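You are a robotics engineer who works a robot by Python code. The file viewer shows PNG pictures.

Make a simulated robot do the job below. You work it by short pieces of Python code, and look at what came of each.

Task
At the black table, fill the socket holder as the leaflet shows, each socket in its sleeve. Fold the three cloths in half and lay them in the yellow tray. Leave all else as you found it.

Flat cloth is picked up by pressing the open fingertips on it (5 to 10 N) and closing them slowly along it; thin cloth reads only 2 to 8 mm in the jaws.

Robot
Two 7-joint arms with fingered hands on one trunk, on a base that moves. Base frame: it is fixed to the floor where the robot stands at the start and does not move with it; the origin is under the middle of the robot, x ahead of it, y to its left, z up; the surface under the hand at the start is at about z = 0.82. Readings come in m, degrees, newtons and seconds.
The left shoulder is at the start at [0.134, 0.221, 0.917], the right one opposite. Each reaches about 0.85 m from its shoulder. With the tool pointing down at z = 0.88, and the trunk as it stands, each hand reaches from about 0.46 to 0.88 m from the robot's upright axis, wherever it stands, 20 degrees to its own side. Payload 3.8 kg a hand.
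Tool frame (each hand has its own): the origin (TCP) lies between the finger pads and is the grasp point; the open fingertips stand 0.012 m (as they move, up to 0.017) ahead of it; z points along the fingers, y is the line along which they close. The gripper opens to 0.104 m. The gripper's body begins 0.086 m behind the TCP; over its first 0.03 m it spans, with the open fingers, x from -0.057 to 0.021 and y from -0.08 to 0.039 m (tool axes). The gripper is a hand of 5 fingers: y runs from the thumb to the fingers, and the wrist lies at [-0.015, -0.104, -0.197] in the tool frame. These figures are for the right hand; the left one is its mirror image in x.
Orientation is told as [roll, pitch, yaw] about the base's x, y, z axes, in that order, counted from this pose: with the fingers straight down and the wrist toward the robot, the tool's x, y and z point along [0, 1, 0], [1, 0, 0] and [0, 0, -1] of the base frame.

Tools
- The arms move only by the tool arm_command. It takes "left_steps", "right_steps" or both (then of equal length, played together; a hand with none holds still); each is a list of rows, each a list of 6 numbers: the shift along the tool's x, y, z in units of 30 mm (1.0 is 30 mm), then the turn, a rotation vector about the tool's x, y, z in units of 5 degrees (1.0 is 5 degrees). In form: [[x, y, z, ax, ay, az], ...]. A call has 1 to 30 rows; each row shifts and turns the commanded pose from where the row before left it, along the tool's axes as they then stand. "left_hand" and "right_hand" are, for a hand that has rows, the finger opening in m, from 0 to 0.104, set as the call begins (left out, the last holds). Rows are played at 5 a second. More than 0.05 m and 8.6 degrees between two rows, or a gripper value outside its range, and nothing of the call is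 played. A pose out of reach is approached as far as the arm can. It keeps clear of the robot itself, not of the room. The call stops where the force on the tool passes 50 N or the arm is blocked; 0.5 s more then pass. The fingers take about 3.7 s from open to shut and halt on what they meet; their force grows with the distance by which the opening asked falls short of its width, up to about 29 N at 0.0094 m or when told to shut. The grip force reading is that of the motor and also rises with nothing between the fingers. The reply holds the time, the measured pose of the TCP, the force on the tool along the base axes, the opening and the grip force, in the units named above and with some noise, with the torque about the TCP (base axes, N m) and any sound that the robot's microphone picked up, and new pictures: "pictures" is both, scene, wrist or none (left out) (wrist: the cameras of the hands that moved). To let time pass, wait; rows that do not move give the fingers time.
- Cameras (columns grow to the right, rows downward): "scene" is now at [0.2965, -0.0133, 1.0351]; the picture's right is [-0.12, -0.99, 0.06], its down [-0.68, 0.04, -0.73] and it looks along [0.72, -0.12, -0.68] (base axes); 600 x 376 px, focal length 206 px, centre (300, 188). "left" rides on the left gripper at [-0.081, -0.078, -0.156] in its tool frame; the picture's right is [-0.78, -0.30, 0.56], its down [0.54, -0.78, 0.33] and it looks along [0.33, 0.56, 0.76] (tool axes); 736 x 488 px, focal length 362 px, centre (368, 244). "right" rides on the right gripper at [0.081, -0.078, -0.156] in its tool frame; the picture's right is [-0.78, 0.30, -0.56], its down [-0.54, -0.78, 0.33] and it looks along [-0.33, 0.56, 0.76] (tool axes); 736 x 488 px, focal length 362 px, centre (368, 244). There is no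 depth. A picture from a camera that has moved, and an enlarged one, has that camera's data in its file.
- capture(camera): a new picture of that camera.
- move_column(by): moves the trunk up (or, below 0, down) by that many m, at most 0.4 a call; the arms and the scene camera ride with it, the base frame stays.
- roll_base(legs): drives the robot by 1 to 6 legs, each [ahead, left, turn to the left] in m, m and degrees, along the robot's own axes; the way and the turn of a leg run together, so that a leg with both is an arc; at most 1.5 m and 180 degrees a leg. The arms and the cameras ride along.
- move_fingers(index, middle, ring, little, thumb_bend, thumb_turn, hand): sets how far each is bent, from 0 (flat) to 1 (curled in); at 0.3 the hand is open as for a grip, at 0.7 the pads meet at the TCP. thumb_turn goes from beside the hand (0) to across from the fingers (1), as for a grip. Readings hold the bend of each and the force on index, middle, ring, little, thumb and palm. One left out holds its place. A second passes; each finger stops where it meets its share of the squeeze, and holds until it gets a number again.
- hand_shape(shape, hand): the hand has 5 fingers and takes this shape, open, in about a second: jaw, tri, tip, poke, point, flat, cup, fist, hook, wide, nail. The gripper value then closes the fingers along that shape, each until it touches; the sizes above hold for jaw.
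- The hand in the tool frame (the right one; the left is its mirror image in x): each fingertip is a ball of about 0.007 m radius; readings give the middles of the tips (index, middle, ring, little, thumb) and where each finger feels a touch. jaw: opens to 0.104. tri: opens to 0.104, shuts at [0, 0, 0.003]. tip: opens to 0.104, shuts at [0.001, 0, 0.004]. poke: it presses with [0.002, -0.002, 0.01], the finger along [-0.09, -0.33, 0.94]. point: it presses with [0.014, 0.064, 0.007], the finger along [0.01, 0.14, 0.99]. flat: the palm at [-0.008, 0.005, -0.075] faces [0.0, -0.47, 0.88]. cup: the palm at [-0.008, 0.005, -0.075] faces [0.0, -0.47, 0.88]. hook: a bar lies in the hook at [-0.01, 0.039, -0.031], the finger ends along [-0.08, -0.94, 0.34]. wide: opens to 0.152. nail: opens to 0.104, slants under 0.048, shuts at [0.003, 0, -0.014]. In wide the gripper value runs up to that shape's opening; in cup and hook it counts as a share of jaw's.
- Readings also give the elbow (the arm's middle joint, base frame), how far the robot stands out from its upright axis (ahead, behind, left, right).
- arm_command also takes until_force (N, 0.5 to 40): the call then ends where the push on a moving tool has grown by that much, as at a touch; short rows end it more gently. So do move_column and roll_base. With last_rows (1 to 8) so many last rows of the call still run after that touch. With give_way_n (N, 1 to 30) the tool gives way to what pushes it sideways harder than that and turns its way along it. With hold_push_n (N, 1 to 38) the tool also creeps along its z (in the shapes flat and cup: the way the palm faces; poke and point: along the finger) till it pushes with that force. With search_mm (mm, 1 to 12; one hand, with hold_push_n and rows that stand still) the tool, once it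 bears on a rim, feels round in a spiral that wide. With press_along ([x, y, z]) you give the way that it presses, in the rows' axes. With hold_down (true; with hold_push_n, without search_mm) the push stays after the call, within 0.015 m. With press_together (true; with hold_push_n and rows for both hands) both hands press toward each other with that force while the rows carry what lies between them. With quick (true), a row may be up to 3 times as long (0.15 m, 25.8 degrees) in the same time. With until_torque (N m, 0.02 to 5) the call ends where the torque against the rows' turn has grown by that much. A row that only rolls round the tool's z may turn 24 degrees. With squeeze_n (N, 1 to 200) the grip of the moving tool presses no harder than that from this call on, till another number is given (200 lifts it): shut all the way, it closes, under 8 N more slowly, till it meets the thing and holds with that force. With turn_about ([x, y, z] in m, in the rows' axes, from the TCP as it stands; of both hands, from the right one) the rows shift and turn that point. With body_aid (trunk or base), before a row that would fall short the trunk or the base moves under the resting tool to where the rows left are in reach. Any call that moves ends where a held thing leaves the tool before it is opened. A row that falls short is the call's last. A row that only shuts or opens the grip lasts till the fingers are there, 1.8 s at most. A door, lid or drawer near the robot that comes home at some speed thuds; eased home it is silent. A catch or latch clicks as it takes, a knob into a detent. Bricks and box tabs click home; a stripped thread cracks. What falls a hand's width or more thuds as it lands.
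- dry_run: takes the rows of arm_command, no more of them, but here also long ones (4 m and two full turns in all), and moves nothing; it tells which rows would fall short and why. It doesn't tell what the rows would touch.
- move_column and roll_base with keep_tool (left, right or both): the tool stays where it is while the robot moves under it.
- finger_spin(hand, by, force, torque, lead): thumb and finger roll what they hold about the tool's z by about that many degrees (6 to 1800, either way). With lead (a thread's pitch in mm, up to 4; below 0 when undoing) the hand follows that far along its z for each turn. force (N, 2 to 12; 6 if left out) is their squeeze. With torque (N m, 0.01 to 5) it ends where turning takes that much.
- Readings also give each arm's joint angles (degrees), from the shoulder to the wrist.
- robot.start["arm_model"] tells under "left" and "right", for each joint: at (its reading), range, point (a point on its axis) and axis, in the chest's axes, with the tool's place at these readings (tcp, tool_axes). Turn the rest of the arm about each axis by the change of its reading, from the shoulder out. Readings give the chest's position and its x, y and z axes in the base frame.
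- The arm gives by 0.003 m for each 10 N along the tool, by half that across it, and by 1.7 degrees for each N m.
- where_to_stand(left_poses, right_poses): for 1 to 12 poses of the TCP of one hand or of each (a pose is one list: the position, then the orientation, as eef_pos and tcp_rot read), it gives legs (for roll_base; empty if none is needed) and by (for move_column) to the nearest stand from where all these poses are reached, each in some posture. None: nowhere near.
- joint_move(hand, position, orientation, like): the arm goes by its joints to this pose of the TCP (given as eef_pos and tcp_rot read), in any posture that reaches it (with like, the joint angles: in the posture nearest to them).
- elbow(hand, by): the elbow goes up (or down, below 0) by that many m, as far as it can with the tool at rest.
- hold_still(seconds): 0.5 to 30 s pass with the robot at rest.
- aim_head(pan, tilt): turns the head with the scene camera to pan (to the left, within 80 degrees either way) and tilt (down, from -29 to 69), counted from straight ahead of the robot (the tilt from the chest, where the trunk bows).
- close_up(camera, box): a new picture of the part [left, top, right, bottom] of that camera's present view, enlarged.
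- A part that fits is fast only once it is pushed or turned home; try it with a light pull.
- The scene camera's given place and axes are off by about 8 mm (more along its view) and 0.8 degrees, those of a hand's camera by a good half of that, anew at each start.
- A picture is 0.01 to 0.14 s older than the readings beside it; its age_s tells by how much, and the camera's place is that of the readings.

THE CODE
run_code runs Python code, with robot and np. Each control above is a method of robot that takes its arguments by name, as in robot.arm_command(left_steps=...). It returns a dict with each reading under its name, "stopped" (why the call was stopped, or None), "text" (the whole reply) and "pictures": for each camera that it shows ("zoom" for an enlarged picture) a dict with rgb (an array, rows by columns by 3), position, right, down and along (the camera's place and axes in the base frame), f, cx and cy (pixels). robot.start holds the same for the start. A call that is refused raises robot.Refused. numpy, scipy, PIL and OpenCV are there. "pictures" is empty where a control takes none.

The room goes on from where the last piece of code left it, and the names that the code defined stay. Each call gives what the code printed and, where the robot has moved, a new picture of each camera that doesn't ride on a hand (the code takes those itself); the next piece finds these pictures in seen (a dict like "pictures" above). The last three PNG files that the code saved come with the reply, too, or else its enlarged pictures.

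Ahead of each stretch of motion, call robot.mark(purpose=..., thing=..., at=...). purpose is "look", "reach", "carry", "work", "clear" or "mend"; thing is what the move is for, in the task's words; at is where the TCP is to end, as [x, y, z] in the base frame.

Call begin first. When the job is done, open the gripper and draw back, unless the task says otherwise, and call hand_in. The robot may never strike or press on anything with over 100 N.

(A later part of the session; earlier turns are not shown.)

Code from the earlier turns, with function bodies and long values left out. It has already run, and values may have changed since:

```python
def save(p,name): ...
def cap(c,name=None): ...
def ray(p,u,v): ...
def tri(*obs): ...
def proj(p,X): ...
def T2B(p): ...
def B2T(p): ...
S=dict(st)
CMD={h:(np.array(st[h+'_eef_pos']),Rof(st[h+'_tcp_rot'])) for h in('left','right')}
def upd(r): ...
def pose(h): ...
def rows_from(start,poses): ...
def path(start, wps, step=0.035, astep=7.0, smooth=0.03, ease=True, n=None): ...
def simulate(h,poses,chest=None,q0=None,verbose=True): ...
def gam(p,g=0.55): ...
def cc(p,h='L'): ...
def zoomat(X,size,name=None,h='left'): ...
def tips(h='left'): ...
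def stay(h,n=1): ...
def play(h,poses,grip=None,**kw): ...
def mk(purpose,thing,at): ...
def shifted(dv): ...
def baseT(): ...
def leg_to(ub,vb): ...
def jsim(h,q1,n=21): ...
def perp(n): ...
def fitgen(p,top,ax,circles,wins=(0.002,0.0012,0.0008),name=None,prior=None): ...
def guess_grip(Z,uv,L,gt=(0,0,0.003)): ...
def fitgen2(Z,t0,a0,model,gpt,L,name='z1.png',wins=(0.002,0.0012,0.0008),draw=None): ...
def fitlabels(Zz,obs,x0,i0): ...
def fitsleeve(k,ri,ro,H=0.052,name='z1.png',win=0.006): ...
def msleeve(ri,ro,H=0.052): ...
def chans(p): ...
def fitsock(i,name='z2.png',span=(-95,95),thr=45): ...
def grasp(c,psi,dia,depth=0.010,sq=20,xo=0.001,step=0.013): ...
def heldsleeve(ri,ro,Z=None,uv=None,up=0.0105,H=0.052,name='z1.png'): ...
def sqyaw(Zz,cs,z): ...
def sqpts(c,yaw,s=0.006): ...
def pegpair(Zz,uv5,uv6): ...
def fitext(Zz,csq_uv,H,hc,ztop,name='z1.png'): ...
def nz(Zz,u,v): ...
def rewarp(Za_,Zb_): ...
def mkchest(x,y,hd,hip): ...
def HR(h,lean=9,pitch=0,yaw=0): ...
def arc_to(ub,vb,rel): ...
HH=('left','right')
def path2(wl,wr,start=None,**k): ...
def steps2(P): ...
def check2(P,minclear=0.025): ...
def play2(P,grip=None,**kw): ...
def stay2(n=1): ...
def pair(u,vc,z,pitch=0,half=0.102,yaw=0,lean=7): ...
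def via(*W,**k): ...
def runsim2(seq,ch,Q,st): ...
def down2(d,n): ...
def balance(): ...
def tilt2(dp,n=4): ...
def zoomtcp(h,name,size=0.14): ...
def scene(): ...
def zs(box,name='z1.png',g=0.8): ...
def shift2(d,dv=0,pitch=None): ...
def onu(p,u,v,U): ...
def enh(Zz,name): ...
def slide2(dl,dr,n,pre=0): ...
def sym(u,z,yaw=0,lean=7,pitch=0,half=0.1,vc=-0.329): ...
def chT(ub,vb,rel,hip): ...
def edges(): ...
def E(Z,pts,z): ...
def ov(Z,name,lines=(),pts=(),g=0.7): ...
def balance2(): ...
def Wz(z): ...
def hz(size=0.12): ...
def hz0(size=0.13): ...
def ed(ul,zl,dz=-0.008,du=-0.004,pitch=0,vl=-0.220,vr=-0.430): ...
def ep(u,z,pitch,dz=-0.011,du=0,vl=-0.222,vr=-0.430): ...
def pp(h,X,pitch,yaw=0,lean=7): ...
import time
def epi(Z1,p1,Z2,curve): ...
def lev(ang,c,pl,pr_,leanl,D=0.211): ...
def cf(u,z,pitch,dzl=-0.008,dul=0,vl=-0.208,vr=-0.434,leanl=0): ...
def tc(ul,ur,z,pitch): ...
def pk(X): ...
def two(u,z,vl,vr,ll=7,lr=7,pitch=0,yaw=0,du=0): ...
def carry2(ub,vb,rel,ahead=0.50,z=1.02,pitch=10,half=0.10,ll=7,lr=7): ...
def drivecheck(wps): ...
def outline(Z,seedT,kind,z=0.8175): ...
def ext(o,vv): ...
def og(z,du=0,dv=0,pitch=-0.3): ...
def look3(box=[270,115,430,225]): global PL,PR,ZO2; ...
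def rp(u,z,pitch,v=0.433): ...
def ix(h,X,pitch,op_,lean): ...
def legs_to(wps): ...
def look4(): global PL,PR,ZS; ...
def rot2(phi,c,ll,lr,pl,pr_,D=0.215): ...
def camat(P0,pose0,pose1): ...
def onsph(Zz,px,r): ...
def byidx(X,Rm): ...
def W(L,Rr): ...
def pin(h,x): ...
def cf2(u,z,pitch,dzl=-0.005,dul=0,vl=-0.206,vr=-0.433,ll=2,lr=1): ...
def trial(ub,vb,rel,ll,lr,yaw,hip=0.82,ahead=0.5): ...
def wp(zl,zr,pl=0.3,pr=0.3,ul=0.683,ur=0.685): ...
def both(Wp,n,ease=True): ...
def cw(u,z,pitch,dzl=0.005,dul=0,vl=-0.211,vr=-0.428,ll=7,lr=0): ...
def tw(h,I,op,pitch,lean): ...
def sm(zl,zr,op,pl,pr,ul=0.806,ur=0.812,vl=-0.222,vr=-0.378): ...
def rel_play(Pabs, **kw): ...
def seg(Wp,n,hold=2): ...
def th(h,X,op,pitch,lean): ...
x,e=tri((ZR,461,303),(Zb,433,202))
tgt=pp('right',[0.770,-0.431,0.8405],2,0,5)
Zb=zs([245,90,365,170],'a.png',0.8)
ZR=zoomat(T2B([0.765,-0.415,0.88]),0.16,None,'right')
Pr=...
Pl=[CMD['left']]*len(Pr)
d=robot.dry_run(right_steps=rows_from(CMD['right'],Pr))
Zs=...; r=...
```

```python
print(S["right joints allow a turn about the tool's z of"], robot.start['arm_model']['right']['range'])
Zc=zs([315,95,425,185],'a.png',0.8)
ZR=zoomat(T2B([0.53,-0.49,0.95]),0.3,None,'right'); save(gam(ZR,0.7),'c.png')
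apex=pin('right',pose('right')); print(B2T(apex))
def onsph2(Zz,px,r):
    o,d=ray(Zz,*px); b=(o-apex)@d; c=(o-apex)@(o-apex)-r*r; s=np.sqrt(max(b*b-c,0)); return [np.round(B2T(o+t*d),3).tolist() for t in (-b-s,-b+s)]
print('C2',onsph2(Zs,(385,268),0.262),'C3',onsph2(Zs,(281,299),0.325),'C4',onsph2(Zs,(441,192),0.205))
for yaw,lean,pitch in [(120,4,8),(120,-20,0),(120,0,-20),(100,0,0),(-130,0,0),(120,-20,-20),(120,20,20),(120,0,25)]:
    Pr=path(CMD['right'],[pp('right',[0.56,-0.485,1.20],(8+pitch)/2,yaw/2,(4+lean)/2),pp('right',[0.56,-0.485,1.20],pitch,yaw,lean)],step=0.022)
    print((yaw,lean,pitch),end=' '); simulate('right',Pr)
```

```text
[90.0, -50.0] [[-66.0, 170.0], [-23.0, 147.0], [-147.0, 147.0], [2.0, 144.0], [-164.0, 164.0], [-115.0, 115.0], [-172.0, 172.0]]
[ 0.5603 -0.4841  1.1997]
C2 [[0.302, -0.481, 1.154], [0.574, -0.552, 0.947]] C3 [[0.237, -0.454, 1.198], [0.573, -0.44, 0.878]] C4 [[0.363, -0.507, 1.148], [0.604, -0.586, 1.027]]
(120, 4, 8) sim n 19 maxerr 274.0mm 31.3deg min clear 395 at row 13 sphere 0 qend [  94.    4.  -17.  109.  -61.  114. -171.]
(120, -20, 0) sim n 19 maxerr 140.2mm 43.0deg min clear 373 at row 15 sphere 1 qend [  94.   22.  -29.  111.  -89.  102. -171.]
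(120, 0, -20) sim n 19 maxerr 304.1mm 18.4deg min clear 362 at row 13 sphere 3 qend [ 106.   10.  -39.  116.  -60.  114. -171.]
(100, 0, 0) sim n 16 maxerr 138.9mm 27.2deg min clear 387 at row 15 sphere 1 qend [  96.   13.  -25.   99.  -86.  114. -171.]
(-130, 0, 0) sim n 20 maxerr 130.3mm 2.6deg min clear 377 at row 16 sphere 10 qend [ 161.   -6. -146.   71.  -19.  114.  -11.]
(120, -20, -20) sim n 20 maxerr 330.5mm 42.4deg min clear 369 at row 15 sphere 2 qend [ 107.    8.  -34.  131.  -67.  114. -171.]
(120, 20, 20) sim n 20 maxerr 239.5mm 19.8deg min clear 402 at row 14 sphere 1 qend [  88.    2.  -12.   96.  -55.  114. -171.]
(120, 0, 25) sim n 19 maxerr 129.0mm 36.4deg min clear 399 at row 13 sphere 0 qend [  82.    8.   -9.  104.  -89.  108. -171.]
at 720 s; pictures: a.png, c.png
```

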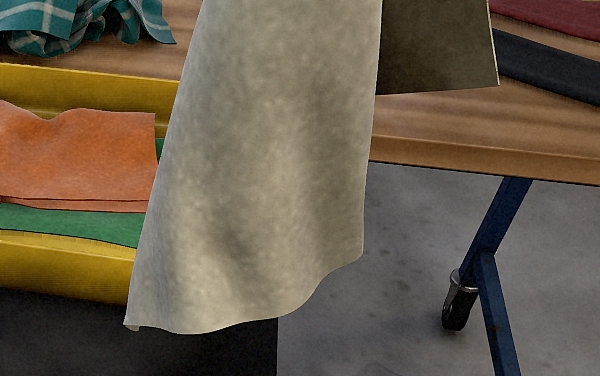

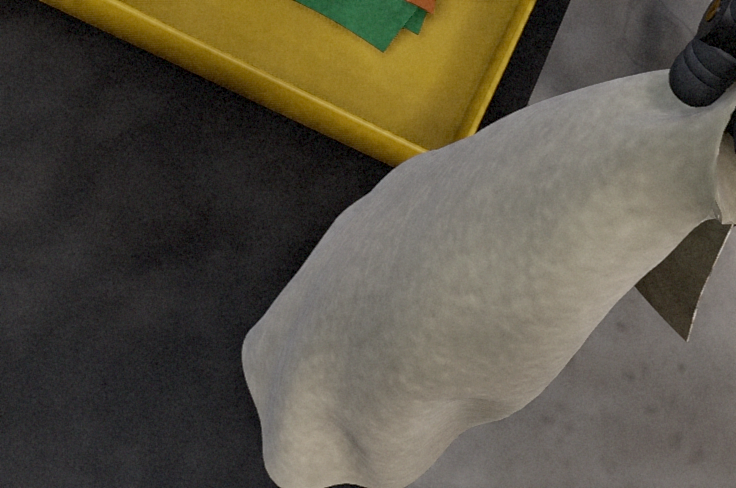

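```python
bot=[(363,255),(330,275),(300,305),(260,318),(185,335),(135,327),(124,323)]
sil=[(600,330),(545,385),(510,415),(460,435),(400,485),(350,484),(300,490),(265,460),(260,410),(243,355),(262,318)]
for p in bot: print(p,epi(Zc,p,ZR,sil))
print('C4',B2T(tri((Zc,499,85),(ZR,688,341))[0]))
print('right hand options')
for X in ([0.56,-0.485,1.20],[0.60,-0.40,1.22],[0.62,-0.35,1.24]):
  for yaw,lean,pitch in [(-70,4,8),(-90,4,8),(-90,20,0),(-90,30,10),(-105,20,10)]:
    Pr=path(CMD['right'],[pp('right',X,pitch,yaw,lean)],step=0.022)
    print(X,(yaw,lean,pitch),end=' '); simulate('right',Pr)
print('left options')
for X in ([0.52,-0.45,0.97],[0.56,-0.37,0.99],[0.58,-0.32,1.01]):
  for yaw,lean,pitch in [(70,55,0),(90,55,0),(90,45,0),(105,55,0)]:
    Pl=path(CMD['left'],[(T2B([0.55,-0.27,1.05]),HR('left',35,0,yaw/2)),(T2B(X),HR('left',lean,pitch,yaw))],step=0.022)
    print(X,(yaw,lean,pitch),end=' '); simulate('left',Pl)
```

```text
(363, 255) (0.0001, array([ 0.5252, -0.5374,  0.9842]), array([500., 419.]))
(330, 275) (0.0, array([ 0.5141, -0.5242,  0.98  ]), array([454., 440.]))
(300, 305) (0.0, array([ 0.4968, -0.5125,  0.9761]), array([402., 483.]))
(260, 318) (0.0, array([ 0.4924, -0.4973,  0.9698]), array([353., 484.]))
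(185, 335) (0.0001, array([ 0.4915, -0.4675,  0.9547]), array([266., 461.]))
(135, 327) (0.0001, array([ 0.5234, -0.4441,  0.9251]), array([243., 355.]))
(124, 323) (0.0028, array([ 0.5226, -0.4411,  0.9282]), array([243., 355.]))
C4 [ 0.5601 -0.5747  1.0487]
right hand options
[0.56, -0.485, 1.2] (-70, 4, 8) sim n 12 maxerr 0.0mm 0.0deg min clear 376 at row 7 sphere 11 qend [ 159.   -9. -128.   56.  -64.  114.  -68.]
[0.56, -0.485, 1.2] (-90, 4, 8) sim n 15 maxerr 45.6mm 1.1deg min clear 363 at row 14 sphere 10 qend [ 164.  -16. -146.   59.  -42.  114.  -55.]
[0.56, -0.485, 1.2] (-90, 20, 0) sim n 15 maxerr 0.0mm 0.0deg min clear 388 at row 14 sphere 10 qend [ 159.   -5. -124.   61.  -62.  114.  -38.]
[0.56, -0.485, 1.2] (-90, 30, 10) sim n 14 maxerr 0.0mm 0.0deg min clear 346 at row 13 sphere 10 qend [ 161.   -6. -122.   70.  -72.  114.  -32.]
[0.56, -0.485, 1.2] (-105, 20, 10) sim n 16 maxerr 53.5mm 1.4deg min clear 313 at row 15 sphere 10 qend [ 166.  -22. -146.   62.  -40.  114.  -33.]
[0.6, -0.4, 1.22] (-70, 4, 8) sim n 12 maxerr 53.7mm 0.9deg min clear 343 at row 8 sphere 4 qend [ 153.  -22. -138.   36.  -57.  114.  -75.]
[0.6, -0.4, 1.22] (-90, 4, 8) sim n 15 maxerr 115.8mm 2.6deg min clear 314 at row 14 sphere 10 qend [ 159.  -22. -146.   52.  -40.  114.  -53.]
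[0.6, -0.4, 1.22] (-90, 20, 0) sim n 15 maxerr 42.4mm 0.7deg min clear 339 at row 11 sphere 4 qend [ 154.  -22. -138.   37.  -53.  114.  -48.]
[0.6, -0.4, 1.22] (-90, 30, 10) sim n 14 maxerr 35.3mm 0.6deg min clear 310 at row 13 sphere 10 qend [ 154.  -22. -130.   44.  -70.  114.  -43.]
[0.6, -0.4, 1.22] (-105, 20, 10) sim n 16 maxerr 117.9mm 2.6deg min clear 307 at row 15 sphere 10 qend [ 161.  -22. -146.   56.  -44.  114.  -34.]
[0.62, -0.35, 1.24] (-70, 4, 8) sim n 12 maxerr 106.3mm 1.7deg min clear 333 at row 7 sphere 4 qend [ 153.  -22. -135.   37.  -59.  114.  -74.]
[0.62, -0.35, 1.24] (-90, 4, 8) sim n 15 maxerr 163.9mm 3.4deg min clear 316 at row 14 sphere 10 qend [ 158.  -22. -146.   50.  -41.  114.  -53.]
[0.62, -0.35, 1.24] (-90, 20, 0) sim n 15 maxerr 94.6mm 1.5deg min clear 328 at row 9 sphere 4 qend [ 153.  -22. -134.   37.  -55.  114.  -46.]
[0.62, -0.35, 1.24] (-90, 30, 10) sim n 14 maxerr 88.1mm 1.5deg min clear 309 at row 13 sphere 10 qend [ 153.  -22. -128.   42.  -72.  114.  -43.]
[0.62, -0.35, 1.24] (-105, 20, 10) sim n 16 maxerr 168.4mm 3.4deg min clear 309 at row 15 sphere 10 qend [ 160.  -22. -146.   54.  -45.  114.  -35.]
left options
[0.52, -0.45, 0.97] (70, 55, 0) sim n 19 maxerr 25.0mm 0.5deg min clear 58 at row 0 sphere 18 qend [  98.   24.  -91.  125.   26. -114.  171.]
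[0.52, -0.45, 0.97] (90, 55, 0) sim n 20 maxerr 126.3mm 2.0deg min clear 58 at row 0 sphere 18 qend [  97.   11.  -90.   93.   26. -114.  171.]
[0.52, -0.45, 0.97] (90, 45, 0) sim n 20 maxerr 104.2mm 1.8deg min clear 58 at row 0 sphere 18 qend [ 110.    9.  -94.   91.   49. -114.  171.]
[0.52, -0.45, 0.97] (105, 55, 0) sim n 21 maxerr 165.2mm 2.0deg min clear 58 at row 0 sphere 18 qend [  96.  -22.  -88.   43.   24. -114.  171.]
[0.56, -0.37, 0.99] (70, 55, 0) sim n 15 maxerr 0.0mm 0.0deg min clear 58 at row 0 sphere 18 qend [  68.   31.  -60.  130.    3. -113.  139.]
[0.56, -0.37, 0.99] (90, 55, 0) sim n 18 maxerr 66.1mm 1.3deg min clear 58 at row 0 sphere 18 qend [ 102.   29.  -90.  110.   31. -114.  171.]
[0.56, -0.37, 0.99] (90, 45, 0) sim n 17 maxerr 45.0mm 0.9deg min clear 58 at row 0 sphere 18 qend [ 112.   26.  -95.  107.   49. -114.  171.]
[0.56, -0.37, 0.99] (105, 55, 0) sim n 20 maxerr 133.6mm 1.8deg min clear 58 at row 0 sphere 18 qend [ 103.   11.  -91.   78.   33. -114.  171.]
[0.58, -0.32, 1.01] (70, 55, 0) sim n 15 maxerr 0.0mm 0.0deg min clear 58 at row 0 sphere 18 qend [  67.   38.  -52.  130.    9. -107.  135.]
[0.58, -0.32, 1.01] (90, 55, 0) sim n 18 maxerr 26.4mm 0.5deg min clear 58 at row 0 sphere 18 qend [ 107.   36.  -91.  116.   35. -114.  171.]
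[0.58, -0.32, 1.01] (90, 45, 0) sim n 17 maxerr 5.0mm 0.1deg min clear 58 at row 0 sphere 18 qend [ 115.   32.  -96.  114.   51. -114.  171.]
[0.58, -0.32, 1.01] (105, 55, 0) sim n 20 maxerr 98.6mm 1.6deg min clear 58 at row 0 sphere 18 qend [ 109.   24.  -93.   91.   37. -114.  171.]
at 720 s; pictures: none, as the robot has not moved
```

```python
mk('look','white cloth',pose('right')[0])
r=upd(robot.aim_head(pan=0,tilt=22))
Sx=cc(cap('scene'),'S'); a,b=proj(Sx,T2B([0.55,-0.50,1.17])); print(a,b)
Zt=zs([int(a-70),int(max(b-50,0)),int(a+70),int(max(b-50,0)+90)],'a.png',0.7)
ZR=zoomat(T2B([0.545,-0.50,1.17]),0.13,None,'right'); save(gam(ZR,0.7),'c.png')
print([np.round(B2T(t),4).tolist() for t in tips('right')][::4])
```

```text
338.95388074087987 109.36022468875497
[[0.5622, -0.481, 1.201], [0.5607, -0.4963, 1.2045]]
at 721 s; pictures: scene, a.png, c.png
```

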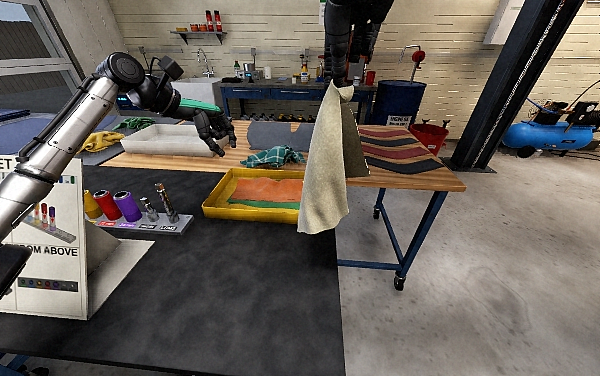

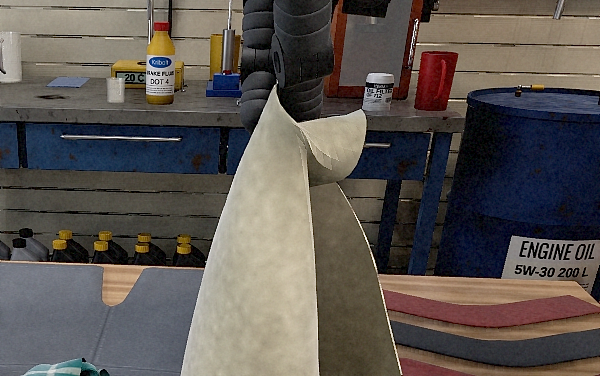

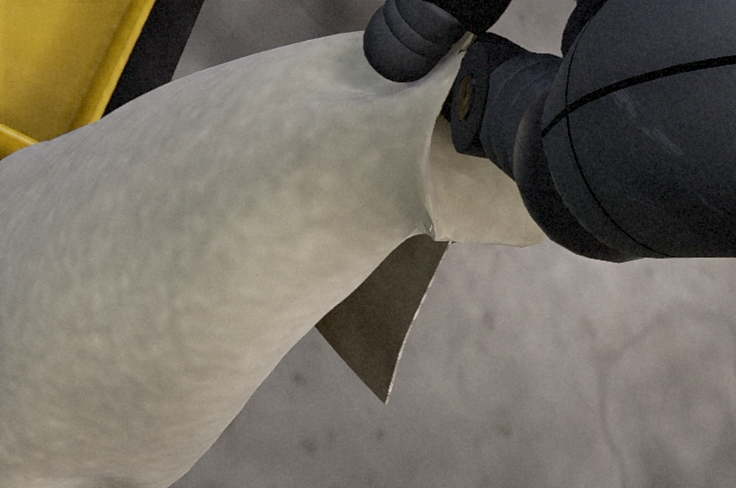

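```python
for X,yaw,pitch,lean in [([0.53,-0.46,1.28],30,12,0),([0.53,-0.46,1.28],30,20,0),([0.54,-0.47,1.27],35,15,0),([0.52,-0.47,1.27],35,20,-5)]:
    Pr=path(CMD['right'],[pp('right',X,pitch,yaw,lean)],step=0.02)
    print(X,yaw,pitch,lean,end=' '); simulate('right',Pr)
for X in ([0.52,-0.42,0.965],[0.54,-0.42,0.965]):
  for lean,yaw in [(70,-55),(80,-55),(90,-50),(80,-62),(90,-58),(100,-50)]:
    Rm=HR('left',lean,0,yaw)
    Pl=path(CMD['left'],[(T2B([0.60,-0.33,1.02]),HR('left',55,0,-45)),(T2B(X),Rm)],step=0.022)
    print(X,lean,yaw,end=' '); o=simulate('left',Pl); print('      elbow',np.round(B2T(o[-1][5]),3),'wrist',np.round(B2T(T2B(X)+Rm@[0.015,-0.104,-0.197]),3))
```

```text
[0.53, -0.46, 1.28] 30 12 0 sim n 6 maxerr 0.0mm 0.0deg min clear 425 at row 0 sphere 11 qend [ 145.   30.  -82.   86.  -82.   81. -141.]
[0.53, -0.46, 1.28] 30 20 0 sim n 6 maxerr 0.0mm 0.0deg min clear 425 at row 0 sphere 11 qend [ 146.   35.  -82.   96.  -88.   75. -136.]
[0.54, -0.47, 1.27] 35 15 0 sim n 7 maxerr 0.0mm 0.0deg min clear 424 at row 0 sphere 11 qend [ 143.   35.  -81.   91.  -83.   76. -145.]
[0.52, -0.47, 1.27] 35 20 -5 sim n 7 maxerr 0.0mm 0.0deg min clear 423 at row 0 sphere 11 qend [ 146.   38.  -82.  100.  -88.   75. -140.]
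[0.52, -0.42, 0.965] 70 -55 sim n 14 maxerr 0.1mm 0.0deg min clear 30 at row 4 sphere 18 qend [ 63.  21. -32.  70. 114. -95.   5.]
      elbow [ 0.304 -0.157  0.938] wrist [ 0.616 -0.226  1.018]
[0.52, -0.42, 0.965] 80 -55 sim n 14 maxerr 0.1mm 0.0deg min clear 30 at row 4 sphere 18 qend [ 61.  19. -30.  66. 119. -97.   7.]
      elbow [ 0.302 -0.167  0.928] wrist [ 0.621 -0.222  0.984]
[0.52, -0.42, 0.965] 90 -50 sim n 14 maxerr 0.0mm 0.0deg min clear 30 at row 4 sphere 18 qend [ 55.  19. -27.  69. 123. -92.  12.]
      elbow [ 0.281 -0.165  0.905] wrist [ 0.604 -0.214  0.95 ]
[0.52, -0.42, 0.965] 80 -62 sim n 14 maxerr 0.1mm 0.0deg min clear 30 at row 4 sphere 18 qend [  66.   14.  -32.   56.  119. -104.    3.]
      elbow [ 0.321 -0.186  0.946] wrist [ 0.645 -0.236  0.984]
[0.52, -0.42, 0.965] 90 -58 sim n 14 maxerr 0.1mm 0.0deg min clear 30 at row 4 sphere 18 qend [  61.   15.  -29.   58.  123. -101.    9.]
      elbow [ 0.306 -0.184  0.924] wrist [ 0.632 -0.227  0.95 ]
[0.52, -0.42, 0.965] 100 -50 sim n 15 maxerr 0.0mm 0.0deg min clear 30 at row 4 sphere 18 qend [ 51.  17. -25.  67. 127. -92.  15.]
      elbow [ 0.274 -0.175  0.892] wrist [ 0.6   -0.217  0.916]
[0.54, -0.42, 0.965] 70 -55 sim n 14 maxerr 0.0mm 0.0deg min clear 30 at row 4 sphere 18 qend [ 67.  18. -32.  62. 113. -97.   2.]
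      elbow [ 0.318 -0.169  0.951] wrist [ 0.636 -0.226  1.018]
[0.54, -0.42, 0.965] 80 -55 sim n 14 maxerr 0.1mm 0.0deg min clear 30 at row 4 sphere 18 qend [ 65.  16. -31.  57. 118. -99.   4.]
      elbow [ 0.317 -0.179  0.943] wrist [ 0.641 -0.222  0.984]
[0.54, -0.42, 0.965] 90 -50 sim n 14 maxerr 0.0mm 0.0deg min clear 30 at row 4 sphere 18 qend [ 59.  17. -27.  61. 122. -94.  10.]
      elbow [ 0.298 -0.176  0.918] wrist [ 0.624 -0.214  0.95 ]
[0.54, -0.42, 0.965] 80 -62 sim n 14 maxerr 0.1mm 0.0deg min clear 30 at row 4 sphere 18 qend [  71.   11.  -32.   45.  117. -107.   -1.]
      elbow [ 0.338 -0.202  0.967] wrist [ 0.665 -0.236  0.984]
[0.54, -0.42, 0.965] 90 -58 sim n 14 maxerr 0.1mm 0.0deg min clear 30 at row 4 sphere 18 qend [  66.   12.  -29.   48.  122. -103.    6.]
      elbow [ 0.324 -0.198  0.944] wrist [ 0.652 -0.227  0.95 ]
[0.54, -0.42, 0.965] 100 -50 sim n 15 maxerr 0.0mm 0.0deg min clear 30 at row 4 sphere 18 qend [ 56.  14. -25.  59. 126. -94.  13.]
      elbow [ 0.292 -0.186  0.906] wrist [ 0.62  -0.217  0.916]
at 721 s; pictures: none, as the robot has not moved
```

```python
P=path2([(T2B([0.655,-0.325,1.04]),HR('left',42,3,-40)),(T2B([0.605,-0.36,1.005]),HR('left',68,0,-55))],[pp('right',[0.545,-0.475,1.245],10,15,2),pp('right',[0.53,-0.467,1.28],12,30,0)],step=0.015,astep=4.5)
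print(len(P['left']))
if check2(P,0.03):
    mk('mend','white cloth',T2B([0.53,-0.42,0.97]))
    r=play2({h:P[h]+[P[h][-1]]*2 for h in HH}); print(r['stopped'])
    time.sleep(1.5)
    PL=cc(cap('left'),'L'); save(gam(PL,0.8),'b.png'); PR=cc(cap('right'),'R'); save(gam(PR,0.7),'c.png')
    Zs=zs([200,20,440,240],'a.png',0.8)
```

```text
16
sim n 16 maxerr 4.7mm 0.2deg min clear 48 at row 3 sphere 18 qend [  95.    7.  -33.   10.  105. -112.  -20.]
sim n 16 maxerr 0.0mm 0.0deg min clear 420 at row 0 sphere 11 qend [ 145.   31.  -82.   87.  -82.   82. -141.]
['left hand would fall short: row 15 (row 15: the arm is stretched; short by 0.008 m and 4.0 degrees; the last pose is in reach with the trunk moved by -0.05 m; with body_aid the robot looks for a place from which the rows are in reach)']
at 721 s; pictures: scene
```

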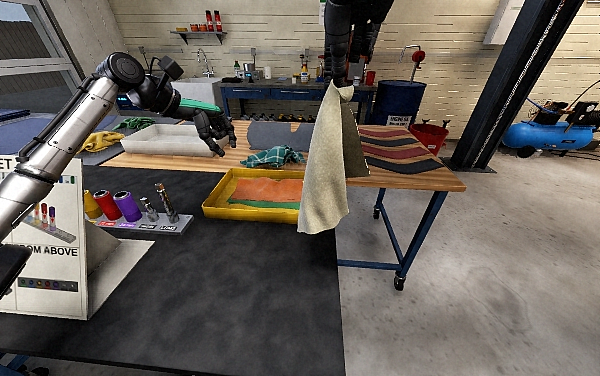

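```python
P=path2([(T2B([0.64,-0.325,1.035]),HR('left',42,3,-39)),(T2B([0.58,-0.355,1.0]),HR('left',68,0,-53))],[pp('right',[0.54,-0.475,1.245],10,15,2),pp('right',[0.52,-0.467,1.28],12,30,0)],step=0.015,astep=4.5)
print(len(P['left']))
if check2(P,0.03):
    mk('mend','white cloth',T2B([0.52,-0.42,0.97]))
    r=play2({h:P[h]+[P[h][-1]]*2 for h in HH}); print(r['stopped'])
    time.sleep(1.5)
    PL=cc(cap('left'),'L'); save(gam(PL,0.8),'b.png'); PR=cc(cap('right'),'R'); save(gam(PR,0.7),'c.png')
    Zs=zs([200,20,440,240],'a.png',0.8)
```

```text
15
sim n 15 maxerr 0.0mm 0.0deg min clear 44 at row 4 sphere 18 qend [  79.   18.  -31.   43.  112. -106.   -4.]
sim n 15 maxerr 0.0mm 0.0deg min clear 420 at row 0 sphere 11 qend [ 146.   32.  -81.   89.  -82.   82. -140.]
['every row is in reach']
left T [ 0.5805 -0.3543  0.9999] miss [ 0.5  0.6 -0.1] F [0.2, 0.3, 1.0] open 0.0302 grip 0.1 ff [0.0, 0.0, 0.0, 0.0, 0.1, 0.0] q [78, 18, -29, 44, 110, -106, -4]
right T [ 0.5192 -0.4677  1.2843] miss [-0.1 -0.3  0.4] F [0.1, 0.1, 0.2] open 0.0 grip 12.1 ff [0.0, 0.0, 0.1, 0.0, 0.1, 0.1] q [145, 32, -80, 89, -82, 83, -140]
None
at 725 s; pictures: scene, b.png, c.png, a.png
```

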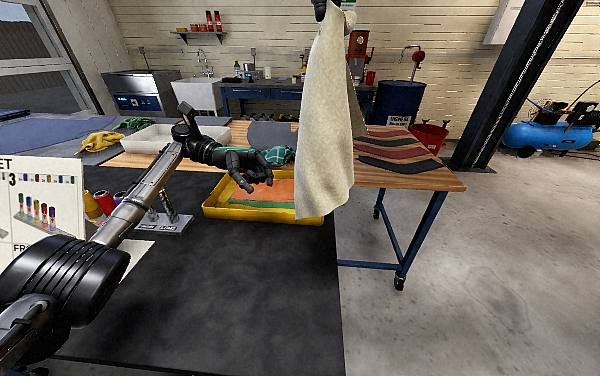

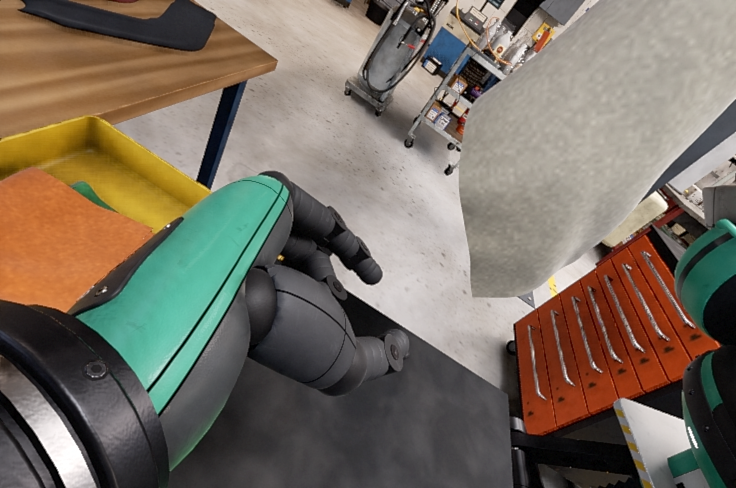

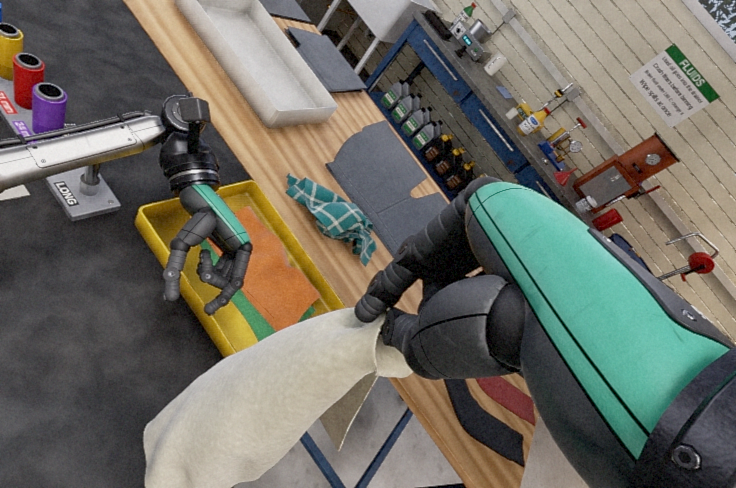

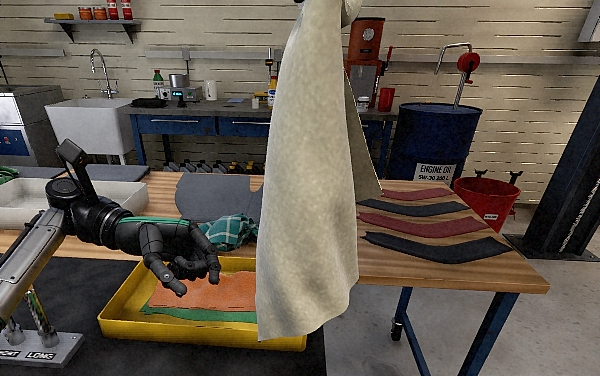

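```python
apex=pin('right',pose('right'))
x,e=tri((PL,472,296),(Zs,259,341)); print('C3',B2T(x),e,np.linalg.norm(x-apex))
Zl7=zoomat(x+[0,0,0.03],0.18,None,'left'); save(gam(Zl7,0.8),'b.png')
Zs7=zs([280,170,370,235],'a.png',0.8)
rA=np.linalg.norm(x-apex)
near=[(259,341),(285,338),(310,333),(328,320),(345,308),(352,287),(358,280)]
for p in [(495,297),(520,296),(535,289),(560,268)]: print('near',epi(PL,p,Zs,near))
for p,s in [((468,250),0.03),((462,205),0.06),((459,170),0.09)]:
    print('far',p,onsph2(PL,p,rA-0.62*s)[1])
print('scene left silhouette at u', [np.round(onu(Zs,*p,B2T(x)[0]+du),3) for p,du in [((257,310),0.02),((256,270),0.04)]])
```

```text
C3 [ 0.5058 -0.4375  0.9798] [0.0001, 0.0001] 0.3023918987687174
near (0.0007, array([ 0.4933, -0.4384,  0.9909]), array([259., 341.]))
near (0.0005, array([ 0.4806, -0.4398,  1.0029]), array([259., 341.]))
near (0.0001, array([ 0.4735, -0.4461,  1.0111]), array([264., 340.]))
near (0.0001, array([ 0.4619, -0.467 ,  1.0269]), array([286., 338.]))
far (468, 250) [0.525, -0.463, 0.997]
far (462, 205) [0.549, -0.48, 1.017]
far (459, 170) [0.57, -0.478, 1.039]
scene left silhouette at u [array([ 0.526, -0.434,  1.007]), array([ 0.546, -0.431,  1.047])]
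at 725 s; pictures: b.png, a.png
```

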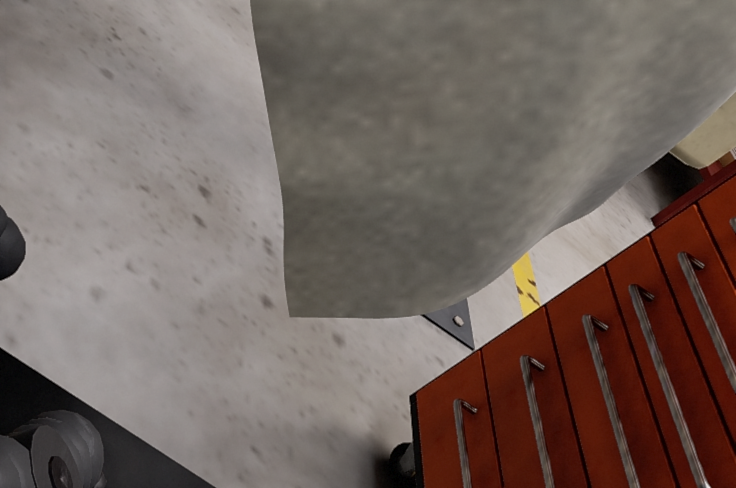

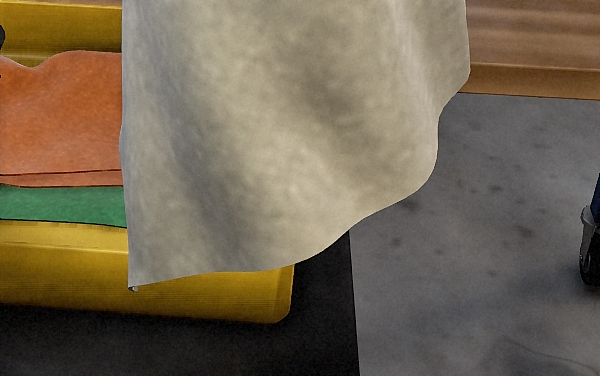

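```python
La=lambda X,lean=88,yaw=-63: pp('left',X,0,yaw,lean)
Pl=path(CMD['left'],[La([0.545,-0.405,0.968],80,-58),La([0.509,-0.439,0.963]),La([0.505,-0.439,0.999])],step=0.010,astep=4,smooth=0.008)
o=simulate('left',Pl); print(len(Pl),np.round(B2T(o[-1][5]),3),min(x[5][2] for x in o))
d=robot.dry_run(left_steps=rows_from(CMD['left'],Pl)); print([l for l in d['text'].split('\n') if 'fingertips at' not in l])
if 'every row' in d['text']:
    mk('mend','white cloth',Pl[-1][0])
    r=play('left',Pl+[Pl[-1]]); print(r['stopped'],[np.round(B2T(t),4).tolist() for t in tips('left')][::4])
    Zl8=zoomat(T2B([0.505,-0.438,1.0]),0.12,None,'left'); save(gam(Zl8,0.8),'b.png')
    Zs8=zs([270,175,340,235],'a.png',0.8)
```

```text
sim n 17 maxerr 0.0mm 0.0deg min clear 68 at row 0 sphere 20 qend [  63.   12.  -28.   60.  121. -104.   13.]
17 [ 0.318 -0.199  0.934] 0.9307416425177877
['every row is in reach']
None [[0.5141, -0.4578, 1.0001], [0.4943, -0.418, 0.9989]]
at 729 s; pictures: scene, b.png, a.png
```

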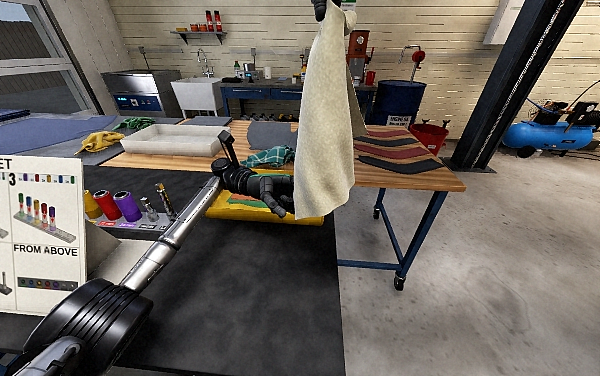

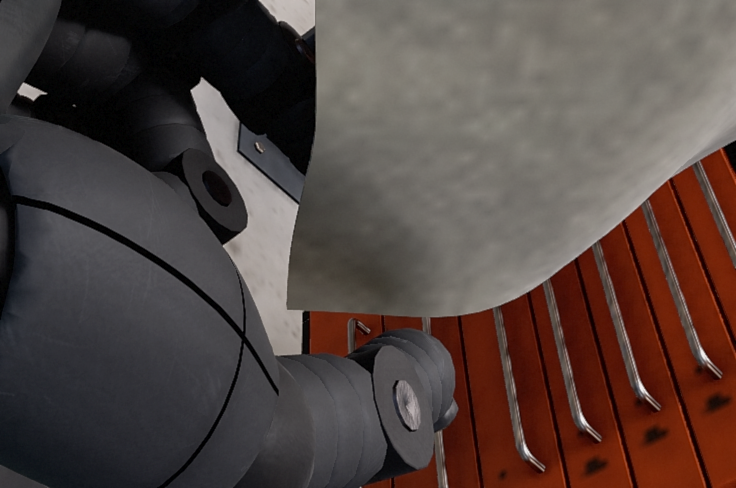

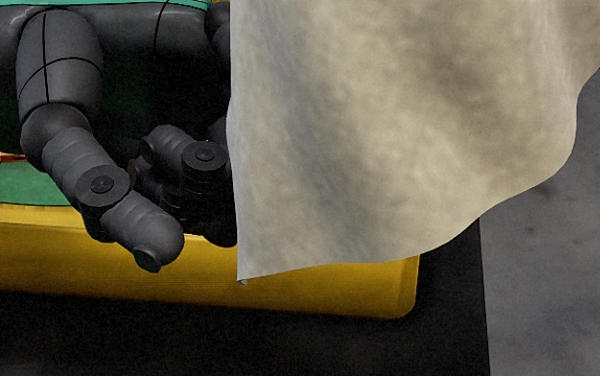

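```python
x,e=tri((Zl8,287,309),(Zs8,241,283)); c3=B2T(x); print('C3',c3,e)
tgt=La(c3+[-0.001,0,0.020])
r=play('left',path(CMD['left'],[tgt],n=3,ease=False)+[tgt]*7,grip=0.0,squeeze_n=12)
print(r['stopped'],S['left_opening'],S['left_grip_force'],[np.round(B2T(t),4).tolist() for t in tips('left')][::4],S['left_fingertips'][::4])
Zl8=zoomat(T2B([0.505,-0.438,1.0]),0.12,None,'left'); save(gam(Zl8,0.8),'b.png')
Zs8=zs([270,175,340,235],'a.png',0.8)
```

```text
C3 [ 0.5037 -0.4372  0.9803] [0.0004, 0.0004]
None 0.0 12.2 [[0.5045, -0.4417, 1.0019], [0.4994, -0.4309, 0.9995]] [[-0.0016, 0.0038, 0.0042], [0.0009, -0.0082, 0.0039]]
at 732 s; pictures: scene, b.png, a.png
```

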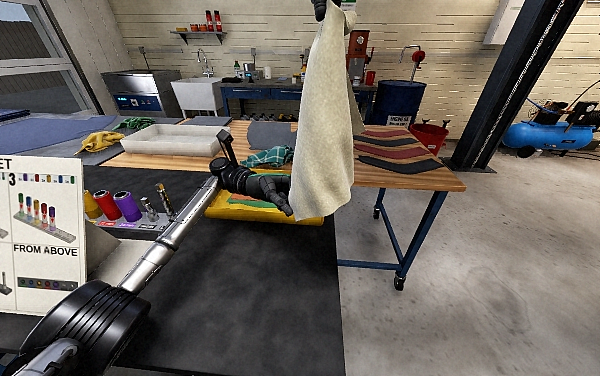

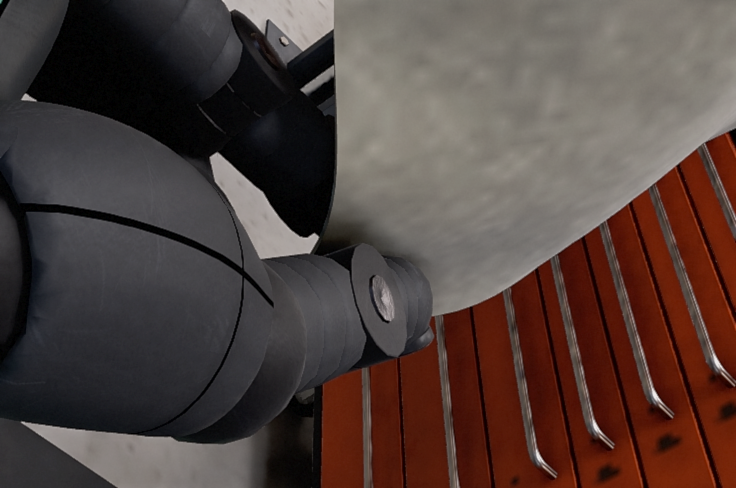

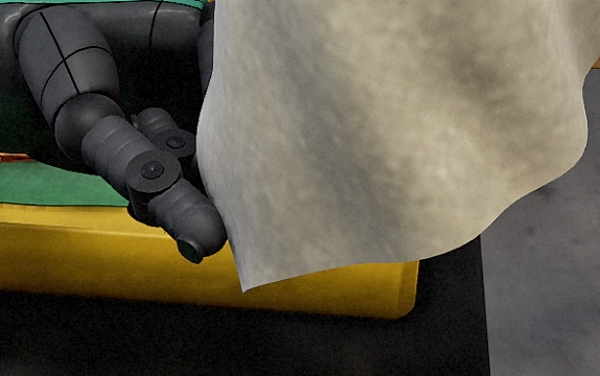

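```python
def WW(L,Rr): return W(L,Rr)
for ln,yw in [(-50,-50),(-35,-50),(-50,-35)]:
    P=via(W(([0.52,-0.375,1.06],0,-58,55),([0.53,-0.55,1.265],10,25,8)),
          W(([0.545,-0.375,1.15],0,(-58+yw)/2,10),([0.55,-0.635,1.19],8,22,20)),
          W(([0.565,-0.43,1.21],0,yw,ln),([0.56,-0.66,1.09],5,20,35)),step=0.018,astep=6.5)
    print(len(P['left']),np.round([np.linalg.norm(pin('left',a)-pin('right',b)) for a,b in zip(P['left'],P['right'])],3))
    print('cams',np.round([np.linalg.norm(a[0]+a[1]@[-0.081,-0.078,-0.156]-b[0]-b[1]@[0.081,-0.078,-0.156]) for a,b in zip(P['left'],P['right'])],2))
    check2(P)
    o=simulate('left',P['left'],verbose=False); print([np.round(B2T(x[5]),2).tolist() for x in o[::4]]); print([np.round(x[4]).astype(int).tolist() for x in o[::4]])
```

```text
23 [0.277 0.268 0.263 0.26  0.259 0.258 0.255 0.25  0.245 0.242 0.241 0.243
 0.245 0.246 0.245 0.244 0.243 0.243 0.245 0.247 0.252 0.257 0.259]
cams [0.42 0.4  0.39 0.38 0.37 0.35 0.34 0.33 0.31 0.3  0.3  0.29 0.28 0.28
 0.27 0.27 0.26 0.26 0.26 0.25 0.25 0.25 0.25]
sim n 23 maxerr 0.0mm 0.0deg min clear 70 at row 4 sphere 23 qend [116.  20. -60. 102.  54. -99.  -3.]
sim n 23 maxerr 0.1mm 0.0deg min clear 447 at row 0 sphere 0 qend [ 119.   78.  -85.  108.  -62.   59. -155.]
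['every row is in reach']
[[0.32, -0.18, 0.94], [0.33, -0.14, 1.0], [0.34, -0.13, 1.05], [0.34, -0.13, 1.1], [0.34, -0.14, 1.14], [0.34, -0.16, 1.17]]
[[66, 15, -32, 62, 124, -102, 12], [76, 23, -32, 69, 115, -103, 8], [88, 26, -34, 75, 103, -103, 4], [99, 25, -39, 82, 90, -102, 0], [107, 24, -47, 91, 76, -101, -1], [114, 21, -57, 100, 59, -99, -3]]
21 [0.277 0.269 0.264 0.262 0.262 0.26  0.258 0.253 0.249 0.248 0.249 0.251
 0.253 0.252 0.25  0.248 0.247 0.248 0.252 0.257 0.259]
cams [0.42 0.4  0.39 0.38 0.37 0.36 0.35 0.34 0.32 0.32 0.31 0.31 0.3  0.29
 0.29 0.28 0.27 0.27 0.26 0.26 0.26]
sim n 21 maxerr 0.0mm 0.0deg min clear 70 at row 4 sphere 23 qend [115.  19. -55.  93.  64. -99.  -2.]
sim n 21 maxerr 0.1mm 0.0deg min clear 447 at row 0 sphere 0 qend [ 119.   78.  -85.  108.  -62.   59. -155.]
['every row is in reach']
[[0.32, -0.18, 0.94], [0.33, -0.14, 1.0], [0.34, -0.13, 1.05], [0.34, -0.13, 1.1], [0.35, -0.15, 1.15], [0.35, -0.17, 1.18]]
[[66, 15, -32, 62, 124, -102, 12], [76, 23, -31, 69, 115, -103, 8], [88, 26, -34, 75, 104, -103, 4], [99, 25, -39, 81, 91, -103, 0], [108, 22, -47, 88, 76, -101, -1], [115, 19, -55, 93, 64, -99, -2]]
23 [0.277 0.268 0.262 0.26  0.259 0.257 0.254 0.249 0.245 0.242 0.241 0.243
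 0.245 0.246 0.245 0.244 0.243 0.243 0.245 0.247 0.252 0.257 0.259]
cams [0.42 0.4  0.39 0.37 0.36 0.35 0.34 0.32 0.31 0.3  0.29 0.28 0.27 0.26
 0.25 0.24 0.23 0.22 0.22 0.21 0.21 0.2  0.2 ]
sim n 23 maxerr 0.0mm 0.0deg min clear 70 at row 4 sphere 23 qend [ 122.   14.  -67.   95.   51. -106.    8.]
sim n 23 maxerr 0.1mm 0.0deg min clear 447 at row 0 sphere 0 qend [ 119.   78.  -85.  108.  -62.   59. -155.]
['every row is in reach']
[[0.32, -0.18, 0.94], [0.33, -0.14, 1.0], [0.33, -0.13, 1.05], [0.34, -0.13, 1.1], [0.34, -0.15, 1.15], [0.34, -0.19, 1.19]]
[[66, 15, -32, 62, 124, -102, 12], [76, 23, -32, 70, 115, -103, 8], [88, 27, -34, 78, 102, -102, 7], [100, 27, -40, 85, 88, -101, 8], [110, 23, -51, 91, 72, -103, 9], [120, 16, -63, 94, 56, -106, 8]]
at 732 s; pictures: scene
```

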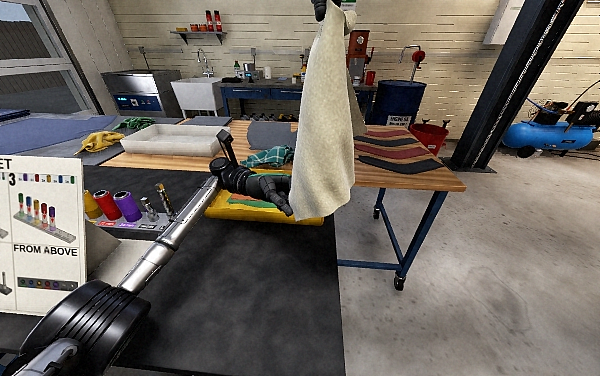

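```python
ln,yw=-40,-50
P=via(W(([0.52,-0.375,1.06],0,-58,55),([0.53,-0.55,1.265],10,25,8)),
      W(([0.545,-0.375,1.15],0,(-58+yw)/2,10),([0.55,-0.635,1.19],8,22,20)),
      W(([0.56,-0.44,1.215],0,yw,ln),([0.56,-0.63,1.05],5,22,38)),step=0.018,astep=6.5)
print(np.round([np.linalg.norm(pin('left',a)-pin('right',b)) for a,b in zip(P['left'],P['right'])],3))
if check2(P):
    mk('mend','white cloth',P['left'][-1][0])
    r=play2(P); print(r['stopped'])
    Zs=zs([220,20,500,260],'a.png',0.8)
    PR=cc(cap('right'),'R'); save(gam(PR,0.7),'c.png'); PL=cc(cap('left'),'L'); save(gam(PL,0.8),'b.png')
```

```text
[0.277 0.268 0.264 0.263 0.263 0.261 0.258 0.254 0.252 0.253 0.255 0.255
 0.252 0.246 0.239 0.235 0.234 0.236 0.242 0.248 0.252]
sim n 21 maxerr 0.1mm 0.0deg min clear 70 at row 4 sphere 23 qend [ 117.   17.  -57.   95.   61. -100.   -1.]
sim n 21 maxerr 0.0mm 0.0deg min clear 448 at row 0 sphere 0 qend [ 114.   78.  -88.  110.  -61.   51. -157.]
['every row is in reach']
left T [ 0.5575 -0.4405  1.2183] miss [-0.4  1.2  0.2] F [0.2, 0.1, 0.6] open 0.0 grip 12.0 ff [0.0, 0.0, 0.0, 0.1, 0.1, 0.0] q [117, 18, -57, 96, 61, -100, -1]
right T [ 0.5611 -0.6323  1.0531] miss [ 0.5  0.1 -0. ] F [0.1, 0.1, 0.4] open 0.0 grip 12.5 ff [0.0, 0.0, 0.0, 0.1, 0.0, 0.0] q [112, 78, -85, 110, -62, 52, -157]
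None
at 738 s; pictures: scene, a.png, c.png, b.png
```

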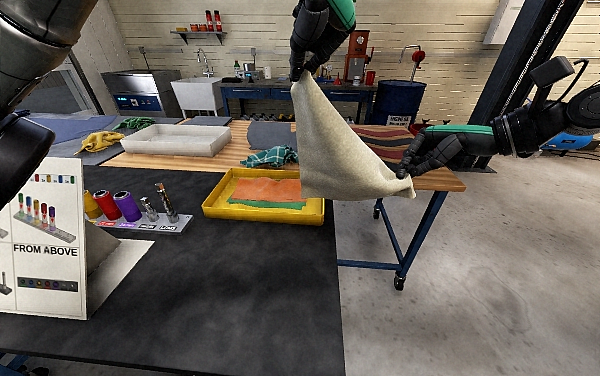

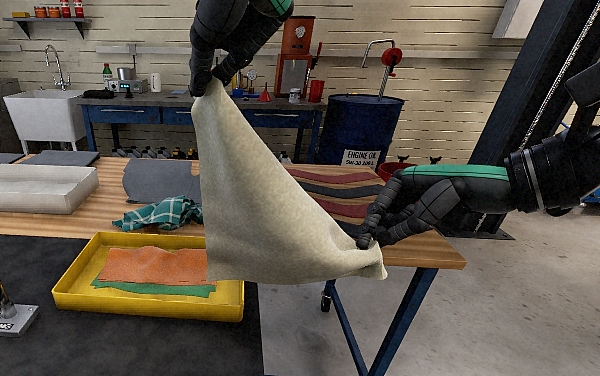

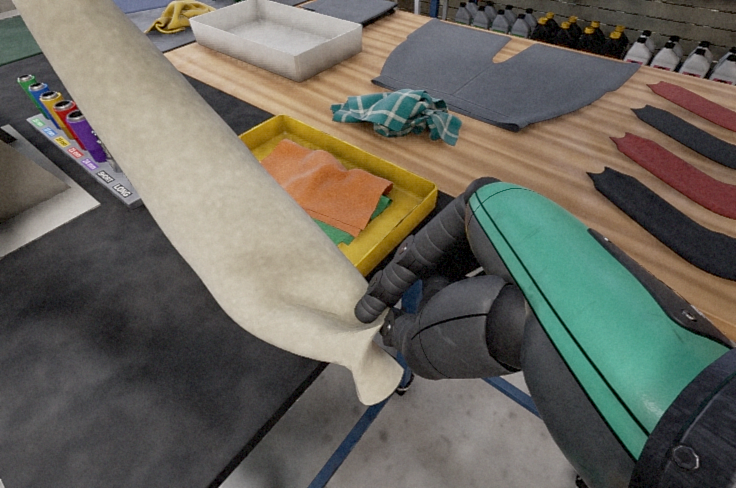

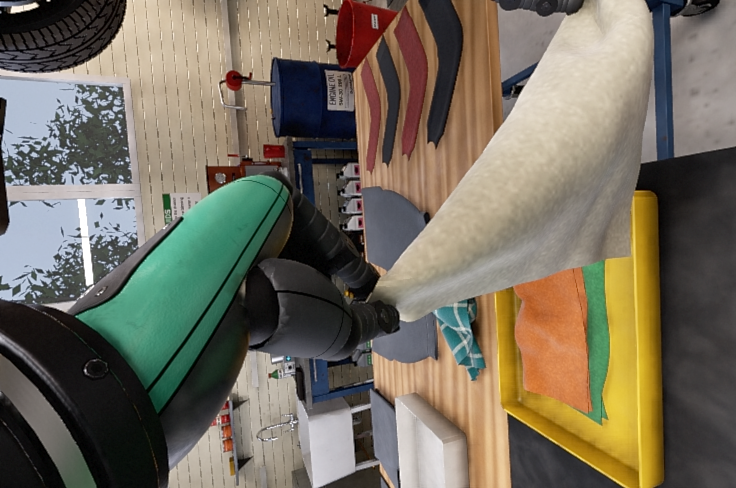

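```python
tgt=pp('right',[0.575,-0.655,1.055],3,30,45)
Pr=stay('right',3)+path(CMD['right'],[tgt],n=5)
r=play('right',Pr,grip=0.03); print(r['stopped'],S['right_opening'],S['right_fingertips'][::4],S['left_grip_force'])
r=upd(robot.hold_still(seconds=2.0))
Zs=zs([220,40,460,260],'a.png',0.8)
PR=cc(cap('right'),'R'); save(gam(PR,0.7),'c.png'); PL=cc(cap('left'),'L'); save(gam(PL,0.8),'b.png')
```

```text
None 0.0316 [[0.0001, 0.0228, 0.0043], [0.0, -0.0224, 0.0024]] 11.5
at 743 s; pictures: scene, a.png, c.png, b.png
```

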